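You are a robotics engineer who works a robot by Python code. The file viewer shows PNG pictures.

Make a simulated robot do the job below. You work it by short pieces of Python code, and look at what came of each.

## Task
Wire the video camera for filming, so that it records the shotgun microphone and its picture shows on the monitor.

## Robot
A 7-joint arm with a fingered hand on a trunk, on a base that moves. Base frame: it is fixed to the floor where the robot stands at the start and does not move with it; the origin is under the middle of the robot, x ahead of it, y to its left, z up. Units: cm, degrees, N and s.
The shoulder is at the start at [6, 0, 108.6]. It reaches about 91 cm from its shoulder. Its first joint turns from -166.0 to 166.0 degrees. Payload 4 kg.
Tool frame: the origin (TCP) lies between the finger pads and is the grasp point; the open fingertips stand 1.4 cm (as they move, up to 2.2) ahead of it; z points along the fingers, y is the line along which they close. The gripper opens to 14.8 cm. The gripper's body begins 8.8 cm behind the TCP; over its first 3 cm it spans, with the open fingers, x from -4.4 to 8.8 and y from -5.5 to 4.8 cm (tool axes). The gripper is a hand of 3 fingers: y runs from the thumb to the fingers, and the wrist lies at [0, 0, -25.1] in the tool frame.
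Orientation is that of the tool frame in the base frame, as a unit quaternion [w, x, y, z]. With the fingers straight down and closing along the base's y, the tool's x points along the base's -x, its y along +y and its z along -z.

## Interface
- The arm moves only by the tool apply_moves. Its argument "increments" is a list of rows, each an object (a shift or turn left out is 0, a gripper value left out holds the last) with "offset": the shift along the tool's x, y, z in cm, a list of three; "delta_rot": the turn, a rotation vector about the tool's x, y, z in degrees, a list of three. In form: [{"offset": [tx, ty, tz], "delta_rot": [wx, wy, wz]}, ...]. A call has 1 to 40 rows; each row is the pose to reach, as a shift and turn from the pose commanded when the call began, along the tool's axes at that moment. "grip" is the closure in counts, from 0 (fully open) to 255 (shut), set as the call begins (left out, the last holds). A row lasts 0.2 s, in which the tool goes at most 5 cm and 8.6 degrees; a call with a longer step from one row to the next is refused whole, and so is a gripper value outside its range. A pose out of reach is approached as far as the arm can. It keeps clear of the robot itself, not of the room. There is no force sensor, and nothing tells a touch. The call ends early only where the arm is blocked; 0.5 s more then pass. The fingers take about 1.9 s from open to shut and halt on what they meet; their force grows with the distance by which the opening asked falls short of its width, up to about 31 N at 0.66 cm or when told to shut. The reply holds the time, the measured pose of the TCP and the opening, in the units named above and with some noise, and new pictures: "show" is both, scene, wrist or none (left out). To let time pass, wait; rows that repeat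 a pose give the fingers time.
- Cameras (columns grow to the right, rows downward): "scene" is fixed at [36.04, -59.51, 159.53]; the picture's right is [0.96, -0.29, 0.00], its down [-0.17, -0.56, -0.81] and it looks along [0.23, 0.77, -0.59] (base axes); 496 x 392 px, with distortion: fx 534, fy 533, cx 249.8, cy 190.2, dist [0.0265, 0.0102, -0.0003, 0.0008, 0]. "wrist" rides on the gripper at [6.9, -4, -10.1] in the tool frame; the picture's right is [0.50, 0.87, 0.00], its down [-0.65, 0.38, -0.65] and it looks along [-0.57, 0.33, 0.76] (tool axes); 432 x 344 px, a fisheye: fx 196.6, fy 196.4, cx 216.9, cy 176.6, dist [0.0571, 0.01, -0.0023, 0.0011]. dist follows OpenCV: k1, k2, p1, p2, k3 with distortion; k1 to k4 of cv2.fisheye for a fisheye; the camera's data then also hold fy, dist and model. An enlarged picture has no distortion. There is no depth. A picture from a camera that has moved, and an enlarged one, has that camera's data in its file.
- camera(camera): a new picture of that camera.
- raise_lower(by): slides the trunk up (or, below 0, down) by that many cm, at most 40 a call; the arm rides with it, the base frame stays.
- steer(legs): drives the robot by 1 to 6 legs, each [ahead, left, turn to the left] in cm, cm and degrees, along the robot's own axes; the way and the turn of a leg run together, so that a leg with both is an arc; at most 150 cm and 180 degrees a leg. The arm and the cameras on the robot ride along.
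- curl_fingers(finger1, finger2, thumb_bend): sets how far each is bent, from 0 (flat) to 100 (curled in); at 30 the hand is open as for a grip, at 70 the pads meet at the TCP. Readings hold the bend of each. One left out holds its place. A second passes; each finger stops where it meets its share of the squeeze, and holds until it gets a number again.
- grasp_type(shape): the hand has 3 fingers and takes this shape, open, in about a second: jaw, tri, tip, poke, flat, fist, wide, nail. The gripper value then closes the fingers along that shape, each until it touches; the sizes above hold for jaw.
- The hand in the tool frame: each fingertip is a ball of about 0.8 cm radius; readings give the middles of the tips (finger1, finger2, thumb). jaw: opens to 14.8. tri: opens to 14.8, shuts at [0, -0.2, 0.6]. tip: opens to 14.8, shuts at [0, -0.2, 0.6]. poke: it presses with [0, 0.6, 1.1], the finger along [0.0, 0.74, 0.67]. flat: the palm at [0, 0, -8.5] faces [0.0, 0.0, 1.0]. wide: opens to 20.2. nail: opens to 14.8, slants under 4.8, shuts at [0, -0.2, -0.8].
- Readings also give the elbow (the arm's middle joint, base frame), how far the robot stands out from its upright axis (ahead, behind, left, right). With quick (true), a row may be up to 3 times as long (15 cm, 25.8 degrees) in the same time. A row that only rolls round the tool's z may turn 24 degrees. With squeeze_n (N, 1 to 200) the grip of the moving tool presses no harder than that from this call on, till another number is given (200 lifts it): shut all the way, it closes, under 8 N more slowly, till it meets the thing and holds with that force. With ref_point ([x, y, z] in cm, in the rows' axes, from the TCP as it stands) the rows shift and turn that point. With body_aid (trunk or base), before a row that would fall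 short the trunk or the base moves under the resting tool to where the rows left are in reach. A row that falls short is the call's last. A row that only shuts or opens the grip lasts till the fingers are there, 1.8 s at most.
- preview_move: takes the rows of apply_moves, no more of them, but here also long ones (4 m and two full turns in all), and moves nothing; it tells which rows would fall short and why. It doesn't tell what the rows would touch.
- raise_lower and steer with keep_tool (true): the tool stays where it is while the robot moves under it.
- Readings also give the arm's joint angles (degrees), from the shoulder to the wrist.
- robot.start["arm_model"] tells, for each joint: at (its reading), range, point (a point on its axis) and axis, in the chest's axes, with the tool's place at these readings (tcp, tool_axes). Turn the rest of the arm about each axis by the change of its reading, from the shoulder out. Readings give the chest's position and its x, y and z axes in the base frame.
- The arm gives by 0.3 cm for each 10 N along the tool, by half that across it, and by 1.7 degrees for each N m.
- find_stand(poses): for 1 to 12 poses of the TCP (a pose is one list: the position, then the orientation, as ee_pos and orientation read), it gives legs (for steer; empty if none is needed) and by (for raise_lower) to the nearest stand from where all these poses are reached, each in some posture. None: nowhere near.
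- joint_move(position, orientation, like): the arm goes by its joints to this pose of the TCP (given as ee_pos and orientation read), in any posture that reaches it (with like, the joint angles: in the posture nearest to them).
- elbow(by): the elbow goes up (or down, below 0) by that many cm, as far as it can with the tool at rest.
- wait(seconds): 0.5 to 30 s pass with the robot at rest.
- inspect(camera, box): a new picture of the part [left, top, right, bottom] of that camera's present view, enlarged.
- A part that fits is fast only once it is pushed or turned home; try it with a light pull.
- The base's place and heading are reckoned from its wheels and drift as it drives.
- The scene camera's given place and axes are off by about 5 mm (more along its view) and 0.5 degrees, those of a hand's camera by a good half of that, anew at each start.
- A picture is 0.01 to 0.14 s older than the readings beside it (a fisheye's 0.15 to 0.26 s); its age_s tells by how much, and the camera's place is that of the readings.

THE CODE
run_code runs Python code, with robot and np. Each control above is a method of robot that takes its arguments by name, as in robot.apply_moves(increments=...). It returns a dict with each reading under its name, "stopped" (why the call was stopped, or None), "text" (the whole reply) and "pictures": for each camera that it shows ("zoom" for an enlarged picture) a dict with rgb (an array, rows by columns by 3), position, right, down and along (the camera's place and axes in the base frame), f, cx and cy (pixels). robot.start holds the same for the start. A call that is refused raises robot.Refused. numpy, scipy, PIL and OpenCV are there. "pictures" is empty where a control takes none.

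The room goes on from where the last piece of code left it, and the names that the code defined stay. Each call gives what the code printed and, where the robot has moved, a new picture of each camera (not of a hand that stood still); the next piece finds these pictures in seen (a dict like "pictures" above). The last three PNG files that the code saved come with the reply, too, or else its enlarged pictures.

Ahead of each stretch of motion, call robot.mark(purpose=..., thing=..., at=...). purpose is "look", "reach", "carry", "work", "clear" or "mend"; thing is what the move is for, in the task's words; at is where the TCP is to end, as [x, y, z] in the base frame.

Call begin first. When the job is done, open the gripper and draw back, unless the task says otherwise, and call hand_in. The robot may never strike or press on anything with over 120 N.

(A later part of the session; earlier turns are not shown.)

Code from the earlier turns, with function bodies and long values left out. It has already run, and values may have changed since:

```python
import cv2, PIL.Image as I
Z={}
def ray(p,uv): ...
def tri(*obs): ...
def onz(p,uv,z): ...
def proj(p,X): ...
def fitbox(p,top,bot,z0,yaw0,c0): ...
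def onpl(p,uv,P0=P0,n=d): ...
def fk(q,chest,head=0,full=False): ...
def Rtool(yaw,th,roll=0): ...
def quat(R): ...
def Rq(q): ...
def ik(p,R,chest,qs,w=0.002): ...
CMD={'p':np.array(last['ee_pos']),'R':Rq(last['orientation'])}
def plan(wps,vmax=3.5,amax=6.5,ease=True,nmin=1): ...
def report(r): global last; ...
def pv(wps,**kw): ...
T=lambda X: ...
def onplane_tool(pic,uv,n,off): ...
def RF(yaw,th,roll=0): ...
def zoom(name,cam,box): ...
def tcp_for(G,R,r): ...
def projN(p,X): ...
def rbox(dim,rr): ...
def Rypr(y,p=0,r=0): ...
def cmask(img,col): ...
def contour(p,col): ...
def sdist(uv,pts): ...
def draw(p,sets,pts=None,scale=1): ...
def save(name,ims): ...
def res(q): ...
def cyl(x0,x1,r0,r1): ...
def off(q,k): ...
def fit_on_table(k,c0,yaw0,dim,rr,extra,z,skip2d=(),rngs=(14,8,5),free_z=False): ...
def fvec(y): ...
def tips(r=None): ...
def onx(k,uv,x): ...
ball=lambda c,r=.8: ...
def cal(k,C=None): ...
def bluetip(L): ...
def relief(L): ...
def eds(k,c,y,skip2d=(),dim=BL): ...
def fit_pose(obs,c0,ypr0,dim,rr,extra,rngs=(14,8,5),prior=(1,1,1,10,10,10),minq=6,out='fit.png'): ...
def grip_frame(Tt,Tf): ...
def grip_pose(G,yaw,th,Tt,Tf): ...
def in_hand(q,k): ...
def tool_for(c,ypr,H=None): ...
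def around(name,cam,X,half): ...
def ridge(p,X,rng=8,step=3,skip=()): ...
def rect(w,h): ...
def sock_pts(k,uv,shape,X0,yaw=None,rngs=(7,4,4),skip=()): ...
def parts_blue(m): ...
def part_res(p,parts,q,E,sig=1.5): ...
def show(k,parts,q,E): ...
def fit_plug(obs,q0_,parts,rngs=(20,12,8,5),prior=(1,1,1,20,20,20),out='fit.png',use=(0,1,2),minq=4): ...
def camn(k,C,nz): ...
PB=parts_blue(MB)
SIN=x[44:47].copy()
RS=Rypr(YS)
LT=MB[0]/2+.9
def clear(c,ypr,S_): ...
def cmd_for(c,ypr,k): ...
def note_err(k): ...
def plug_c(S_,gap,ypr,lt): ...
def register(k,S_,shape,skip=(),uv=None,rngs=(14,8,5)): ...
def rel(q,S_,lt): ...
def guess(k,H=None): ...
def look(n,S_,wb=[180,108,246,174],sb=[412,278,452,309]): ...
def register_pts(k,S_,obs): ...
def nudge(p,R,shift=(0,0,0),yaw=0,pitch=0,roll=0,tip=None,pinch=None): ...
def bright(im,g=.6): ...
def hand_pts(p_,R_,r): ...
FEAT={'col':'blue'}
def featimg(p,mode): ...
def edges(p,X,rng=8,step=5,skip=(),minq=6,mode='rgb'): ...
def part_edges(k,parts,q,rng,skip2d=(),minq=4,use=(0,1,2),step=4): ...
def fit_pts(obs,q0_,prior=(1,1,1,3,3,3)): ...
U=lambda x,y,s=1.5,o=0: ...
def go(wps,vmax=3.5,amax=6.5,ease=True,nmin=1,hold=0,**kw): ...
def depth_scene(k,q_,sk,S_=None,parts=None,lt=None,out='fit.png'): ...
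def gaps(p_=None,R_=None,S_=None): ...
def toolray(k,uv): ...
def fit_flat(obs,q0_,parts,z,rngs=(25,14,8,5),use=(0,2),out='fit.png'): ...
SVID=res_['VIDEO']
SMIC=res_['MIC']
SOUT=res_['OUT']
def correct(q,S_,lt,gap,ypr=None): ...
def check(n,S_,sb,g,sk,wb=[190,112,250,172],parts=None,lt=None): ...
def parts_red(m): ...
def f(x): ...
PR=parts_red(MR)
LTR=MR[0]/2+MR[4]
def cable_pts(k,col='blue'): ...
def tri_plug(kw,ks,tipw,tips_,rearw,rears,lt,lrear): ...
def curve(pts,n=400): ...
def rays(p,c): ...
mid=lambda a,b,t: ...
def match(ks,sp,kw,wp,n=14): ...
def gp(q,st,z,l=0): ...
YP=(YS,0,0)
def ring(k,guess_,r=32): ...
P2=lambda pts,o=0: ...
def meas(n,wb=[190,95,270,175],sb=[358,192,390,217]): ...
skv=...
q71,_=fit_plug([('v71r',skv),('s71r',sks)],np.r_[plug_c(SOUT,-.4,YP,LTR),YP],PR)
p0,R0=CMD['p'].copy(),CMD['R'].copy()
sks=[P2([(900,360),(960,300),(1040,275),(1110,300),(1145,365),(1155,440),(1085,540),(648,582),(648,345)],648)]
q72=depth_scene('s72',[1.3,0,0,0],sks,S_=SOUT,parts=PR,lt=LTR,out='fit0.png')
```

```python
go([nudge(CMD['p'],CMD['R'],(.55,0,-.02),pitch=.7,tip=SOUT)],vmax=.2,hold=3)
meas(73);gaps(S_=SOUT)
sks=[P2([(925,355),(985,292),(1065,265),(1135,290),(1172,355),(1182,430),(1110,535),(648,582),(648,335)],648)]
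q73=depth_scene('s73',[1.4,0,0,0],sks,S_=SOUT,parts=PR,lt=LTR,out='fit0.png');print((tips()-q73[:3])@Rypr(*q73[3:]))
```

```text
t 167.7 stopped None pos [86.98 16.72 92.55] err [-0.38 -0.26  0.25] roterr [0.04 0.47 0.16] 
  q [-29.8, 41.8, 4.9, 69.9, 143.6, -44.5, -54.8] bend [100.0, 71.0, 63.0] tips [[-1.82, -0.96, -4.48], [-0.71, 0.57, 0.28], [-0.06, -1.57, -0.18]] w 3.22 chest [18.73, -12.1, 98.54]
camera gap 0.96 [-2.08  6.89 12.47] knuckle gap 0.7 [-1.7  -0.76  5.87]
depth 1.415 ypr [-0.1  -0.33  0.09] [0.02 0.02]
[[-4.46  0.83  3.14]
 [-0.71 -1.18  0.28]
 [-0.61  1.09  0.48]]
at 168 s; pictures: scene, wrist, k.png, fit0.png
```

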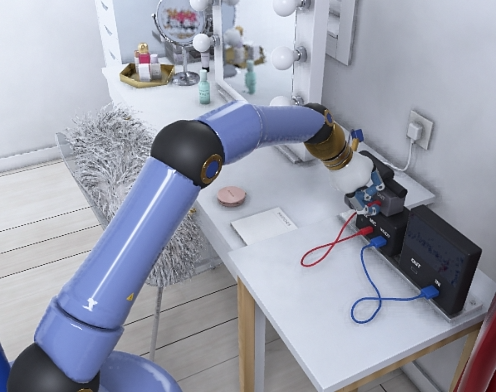

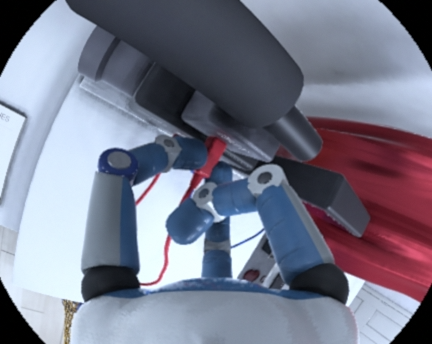

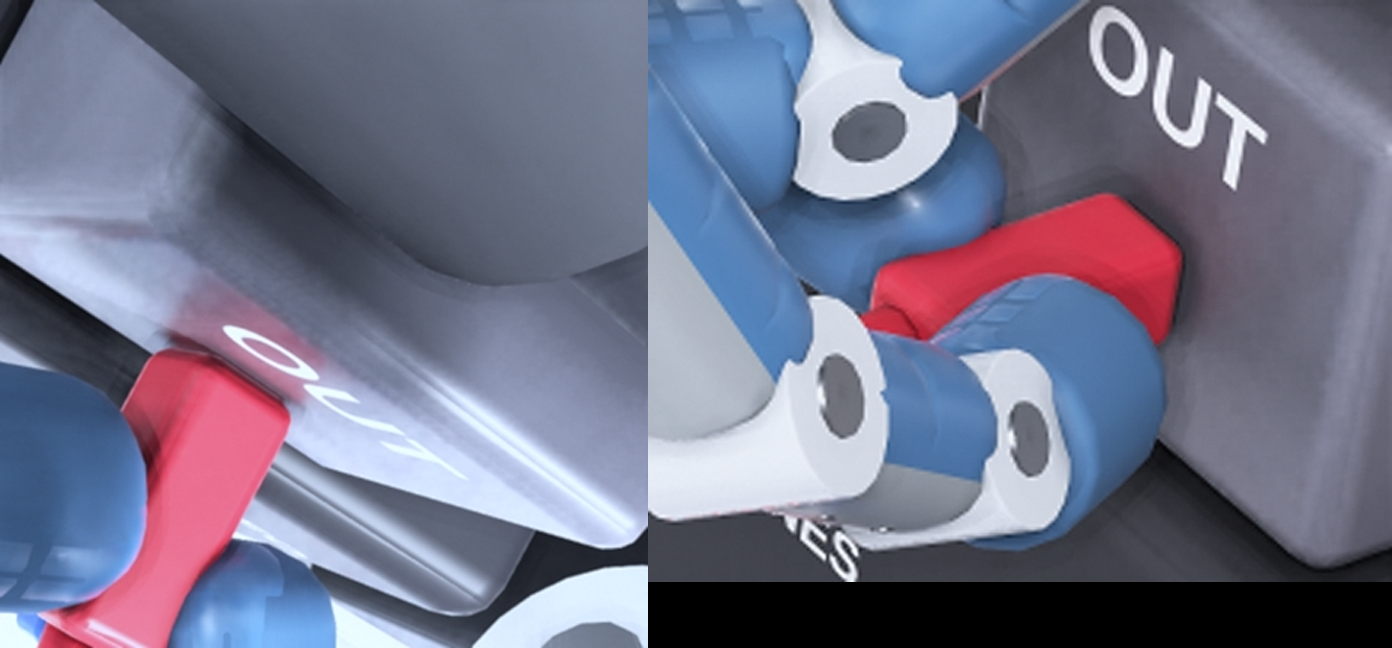

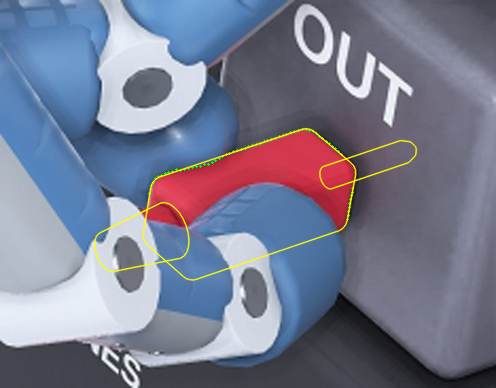

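```python
robot.mark(purpose="work",thing="light pull on the red plug in the microphone's OUT",at=[86.6,16.6,92.4])
go([nudge(CMD['p'],CMD['R'],(-.8,-.22,0.0),tip=SOUT)],vmax=.25,hold=3)
meas(74);gaps(S_=SOUT)
sks=[P2([(900,360),(965,296),(1045,268),(1125,292),(1168,355),(1178,430),(1110,535),(648,582),(648,335)],648)]
q74=depth_scene('s74',[1.4,0,0,0],sks,S_=SOUT,parts=PR,lt=LTR,out='fit0.png');print((tips()-q74[:3])@Rypr(*q74[3:]))
```

```text
t 169.8 stopped None pos [86.77 16.63 92.47] err [ 0.16 -0.    0.17] roterr [ 0.12  0.06 -0.26] 
  q [-30.0, 40.4, 4.4, 72.4, 142.9, -43.2, -53.3] bend [100.0, 71.0, 63.0] tips [[-1.82, -0.96, -4.48], [-0.39, 0.48, 0.39], [-0.08, -1.61, -0.09]] w 3.3 chest [18.85, -12.03, 98.56]
camera gap 1.22 [-2.33  6.84 12.38] knuckle gap 0.96 [-1.96 -0.81  5.79]
depth 1.398 ypr [ 4.06  1.88 -0.11] [-0. -0.]
[[-4.47  1.25  3.29]
 [-0.66 -0.93  0.36]
 [-0.67  1.24  0.42]]
at 170 s; pictures: scene, wrist, k.png, fit0.png
```

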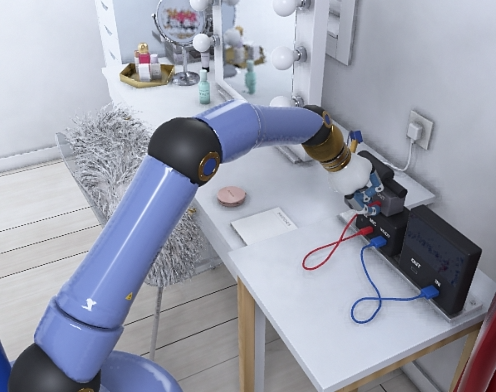

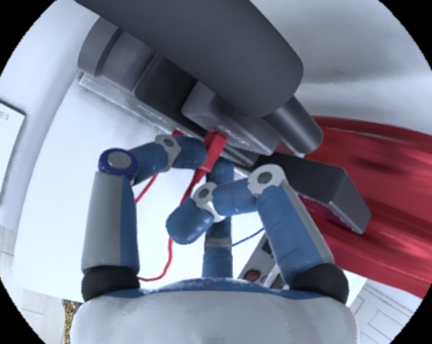

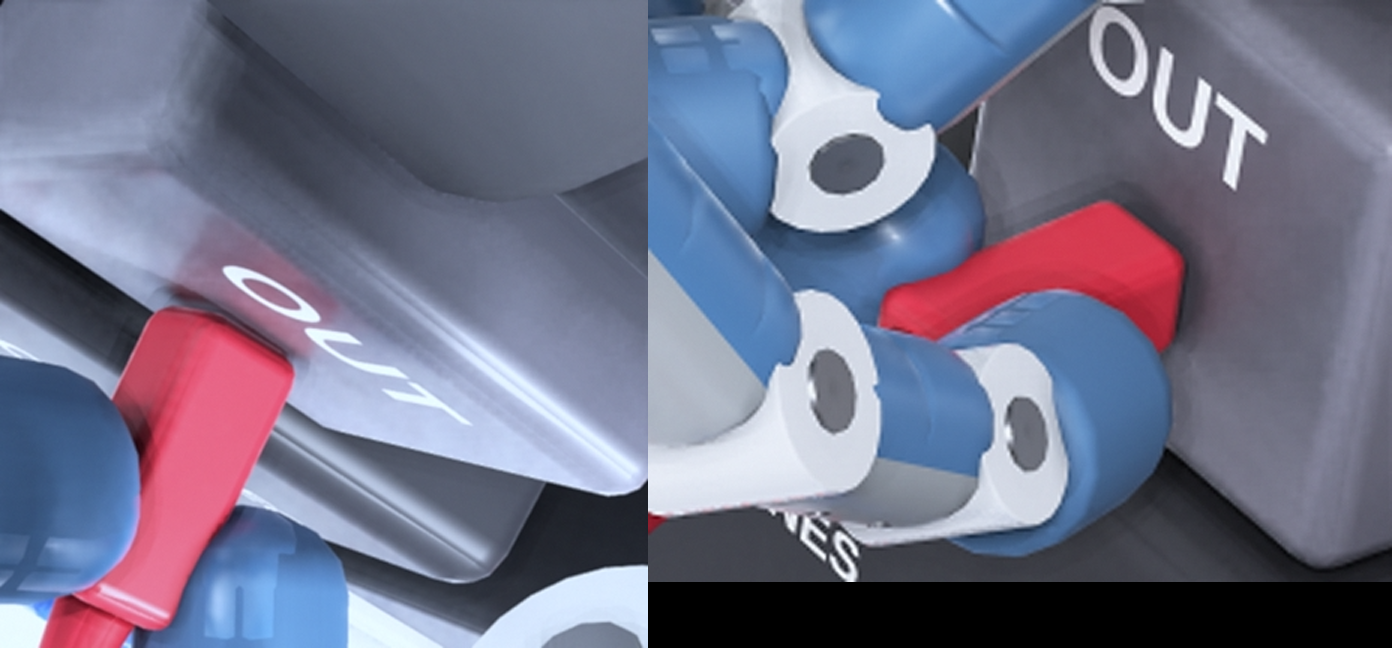

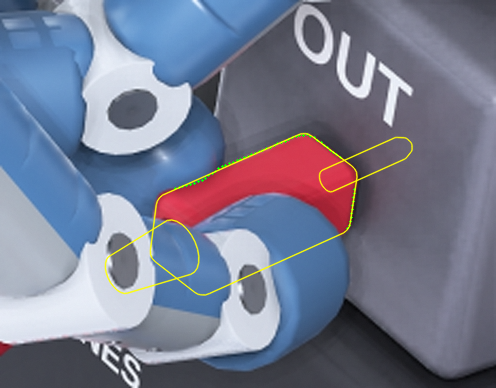

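```python
p0,R0=CMD['p'].copy(),CMD['R'].copy()
pe=p0+RS@[-18,-3,8]
robot.mark(purpose="clear",thing="red plug in the microphone's OUT socket",at=[float(x) for x in pe])
pv([(p0+RS@[-.3,-.6,1.3],R0),(p0+RS@[-3,-.7,3.2],R0),(p0+RS@[-9,-1.5,6],R0),(pe,R0)])
r=robot.curl_fingers(thumb_bend=52.3);report(r)
go([(p0+RS@[.05,-.6,.05],R0),(p0+RS@[-.3,-.6,1.3],R0)],vmax=.4)
go([(p0+RS@[-3,-.7,3.2],R0),(p0+RS@[-9,-1.5,6],R0)],vmax=2.5)
go([(pe,R0)],vmax=1.6,hold=3,grip=0)
zoom('f1','scene',[340,180,410,260]);zoom('f2','scene',[280,140,490,350])
save('k.png',[cv2.resize(Z[k]['rgb'],None,fx=1.5,fy=1.5,interpolation=cv2.INTER_CUBIC) for k in ['f1','f2']])
```

```text
8 every row is in reach
fingertips at the last pose, as now bent (base frame): [[65.2, 11.2, 102.8], [69.6, 9.9, 99.9], [69.1, 12.1, 100.1]]
t 171.1 stopped None pos [86.6  16.36 92.37] err [-0.01 -0.27  0.07] roterr [-0.06  0.26 -0.2 ] 
  q [-29.9, 40.3, 4.4, 72.8, 142.8, -43.1, -53.4] bend [100.0, 73.0, 41.0] tips [[-1.82, -0.96, -4.48], [-0.04, 0.16, 0.38], [-0.03, -3.44, 0.28]] w 4.02 chest [18.83, -12.06, 98.56]
t 172.8 stopped None pos [86.56 15.91 93.84] err [ 0.14 -0.08  0.24] roterr [ 0.03  0.18 -0.05] 
  q [-29.0, 38.8, 5.3, 72.9, 143.2, -44.0, -54.6] bend [100.0, 73.0, 41.0] tips [[-1.82, -0.96, -4.48], [-0.22, 0.12, 0.27], [0.05, -3.28, 0.11]] w 3.97 chest [18.85, -12.04, 98.56]
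t 174.4 stopped None pos [78.1  13.36 98.41] err [ 0.1  -0.25  0.11] roterr [ 0.15  0.09 -0.01] 
  q [-32.4, 21.9, 3.4, 92.1, 143.3, -42.9, -50.8] bend [100.0, 73.0, 41.0] tips [[-1.82, -0.96, -4.48], [-0.22, 0.12, 0.27], [0.05, -3.28, 0.11]] w 3.97 chest [18.85, -12.03, 98.6]
t 176.7 stopped None pos [ 69.49  10.48 100.3 ] err [ 0.09 -0.1   0.  ] roterr [ 0.15  0.09 -0.01] 
  q [-34.3, 7.0, 5.0, 109.3, 141.4, -43.0, -45.3] bend [30.0, 30.0, 30.0] tips [[7.08, 4.08, 0.57], [-7.11, 4.1, 0.61], [0.03, -8.16, 0.62]] w 14.75 chest [18.85, -12.04, 98.6]
at 177 s; pictures: scene, wrist, k.png
```

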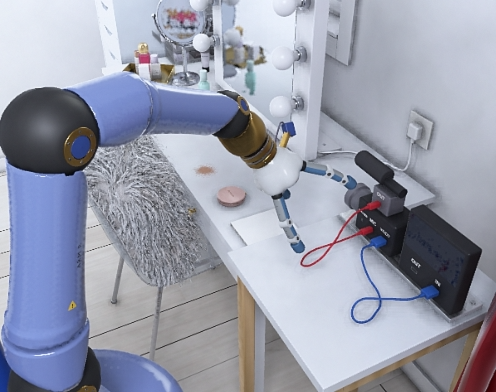

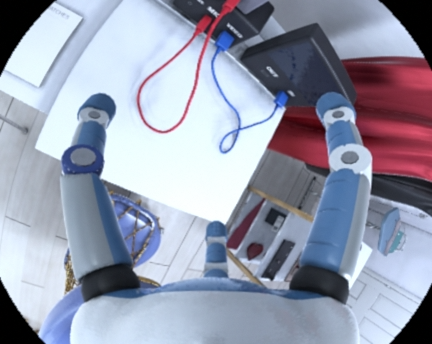

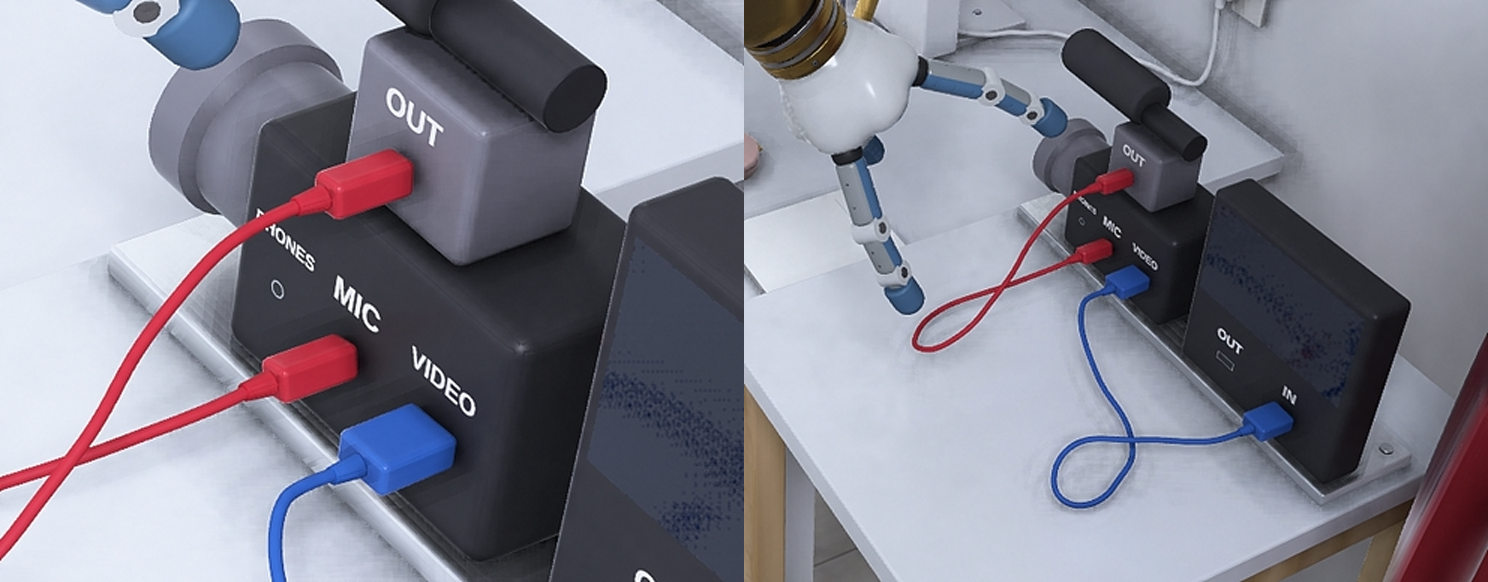

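```python
zoom('gO','scene',[362,193,390,215]);zoom('gM','scene',[354,219,382,241]);zoom('gV','scene',[364,230,392,252]);zoom('gI','scene',[416,281,444,303])
FEAT['col']='red'
a=depth_scene('gO',[1.4,0,0,0],[],S_=SOUT,parts=PR,lt=LTR,out='a.png');b=depth_scene('gM',[1.4,0,0,-10],[],S_=SMIC,parts=PR,lt=LTR,out='b.png')
FEAT['col']='blue'
c=depth_scene('gV',[.9,0,0,0],[],S_=SVID,parts=PB,lt=LT,out='c.png');e=depth_scene('gI',[.9,0,0,0],[],S_=SIN,parts=PB,lt=LT,out='e.png')
from PIL import Image
ims=[np.array(Image.open(f).convert('RGB')) for f in('a.png','b.png','c.png','e.png')]
Image.fromarray(np.vstack([np.hstack(ims[:2]),np.hstack(ims[2:])])).save('k3.png')
Image.fromarray(np.vstack([np.hstack([Z[k]['rgb'] for k in('gO','gM')]),np.hstack([Z[k]['rgb'] for k in('gV','gI')])])).save('k4.png')
s0=robot.start['pictures']['scene']['rgb'] if 'pictures' in robot.start else robot.start['scene']['rgb']
s1=robot.camera(camera='scene')['pictures']['scene']['rgb']
Image.fromarray(cv2.resize(np.hstack([s0,s1]),None,fx=1.6,fy=1.6,interpolation=cv2.INTER_CUBIC)).save('k5.png')
print([(P.min(0),P.max(0)) for P in PB])
```

```text
depth 1.363 ypr [-0.16 -0.31 -6.6 ] [0.01 0.01]
depth 1.398 ypr [ -0.12  -0.21 -11.63] [0.01 0.01]
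depth 0.916 ypr [ 1.89 -0.16 -5.65] [-0.01 -0.01]
depth 0.881 ypr [-1.91  0.15 -4.7 ] [0.01 0.  ]
[(array([-1.4 , -1.04, -0.64]), array([1.4 , 1.04, 0.64])), (array([ 1.35, -0.69, -0.27]), array([2.29, 0.69, 0.27])), (array([-2.4, -0.4, -0.4]), array([-1.35,  0.4 ,  0.4 ]))]
at 177 s; pictures: k3.png, k4.png, k5.png
```

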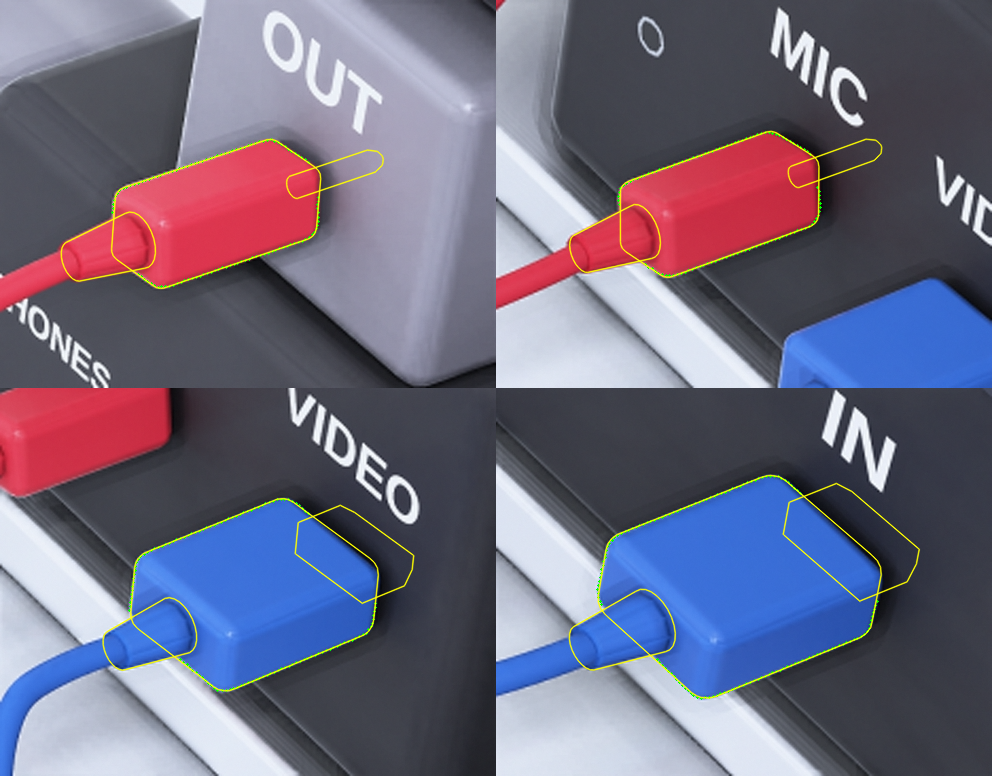

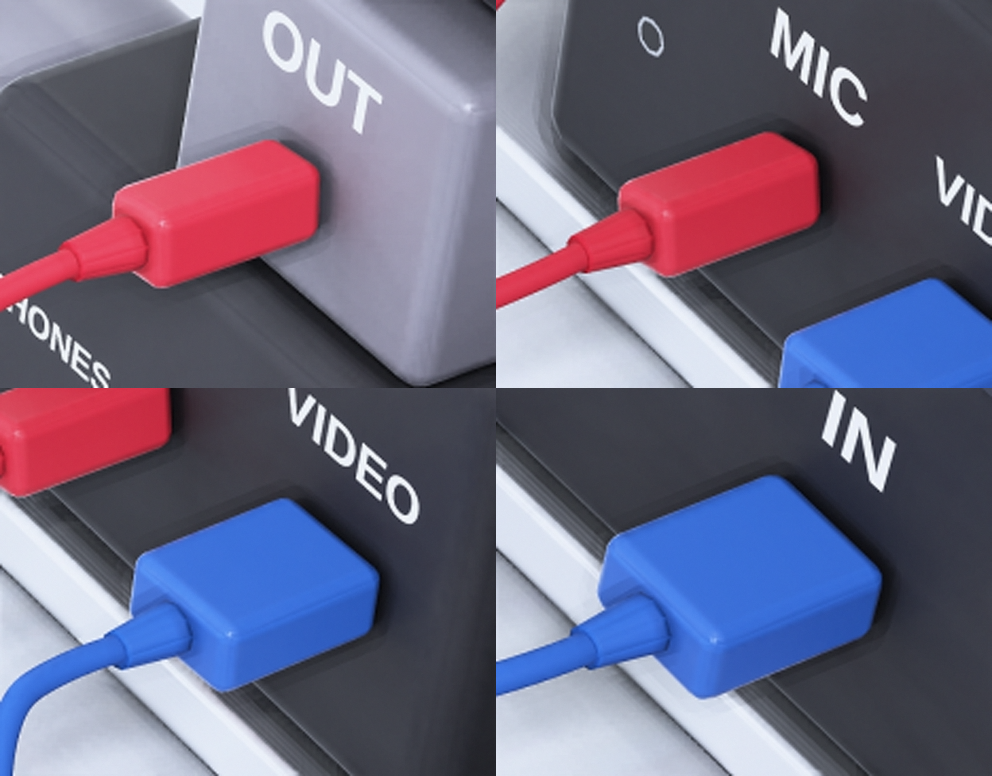

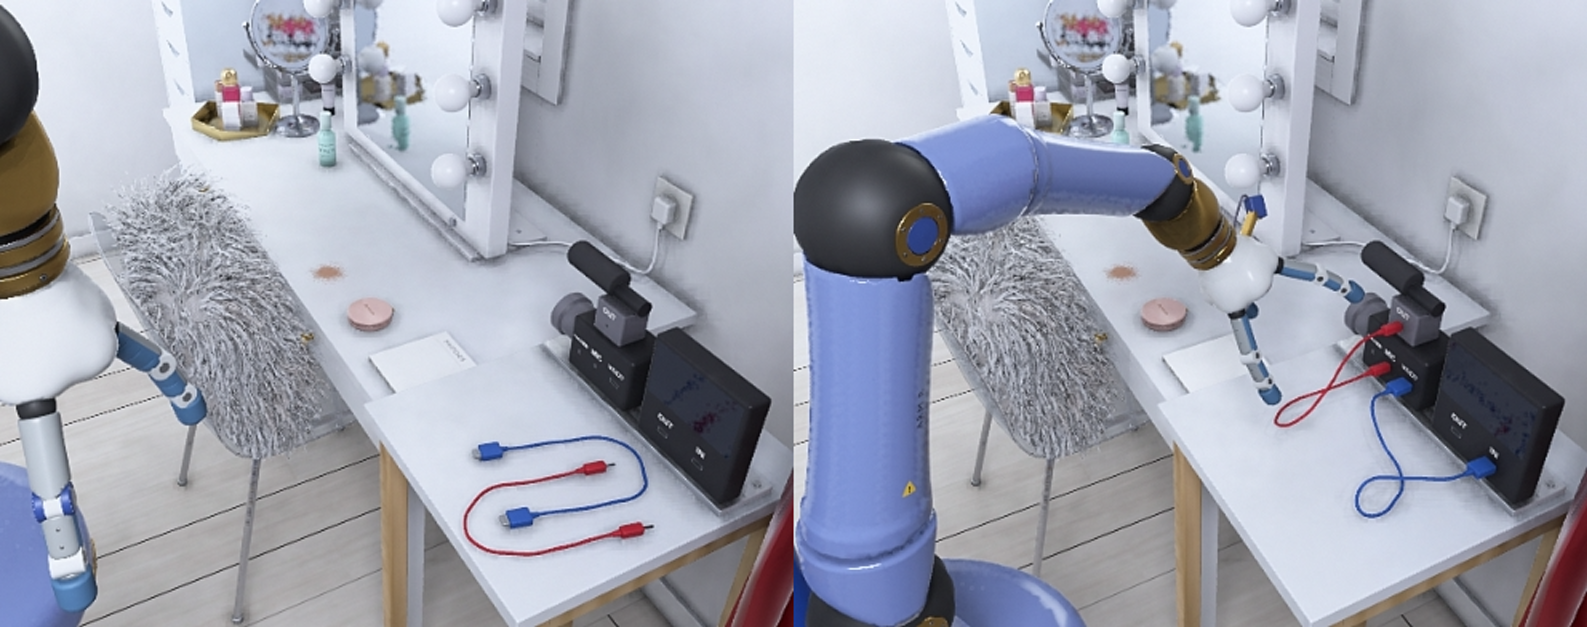

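Request:
hand_in()

```text
Handed in.
```

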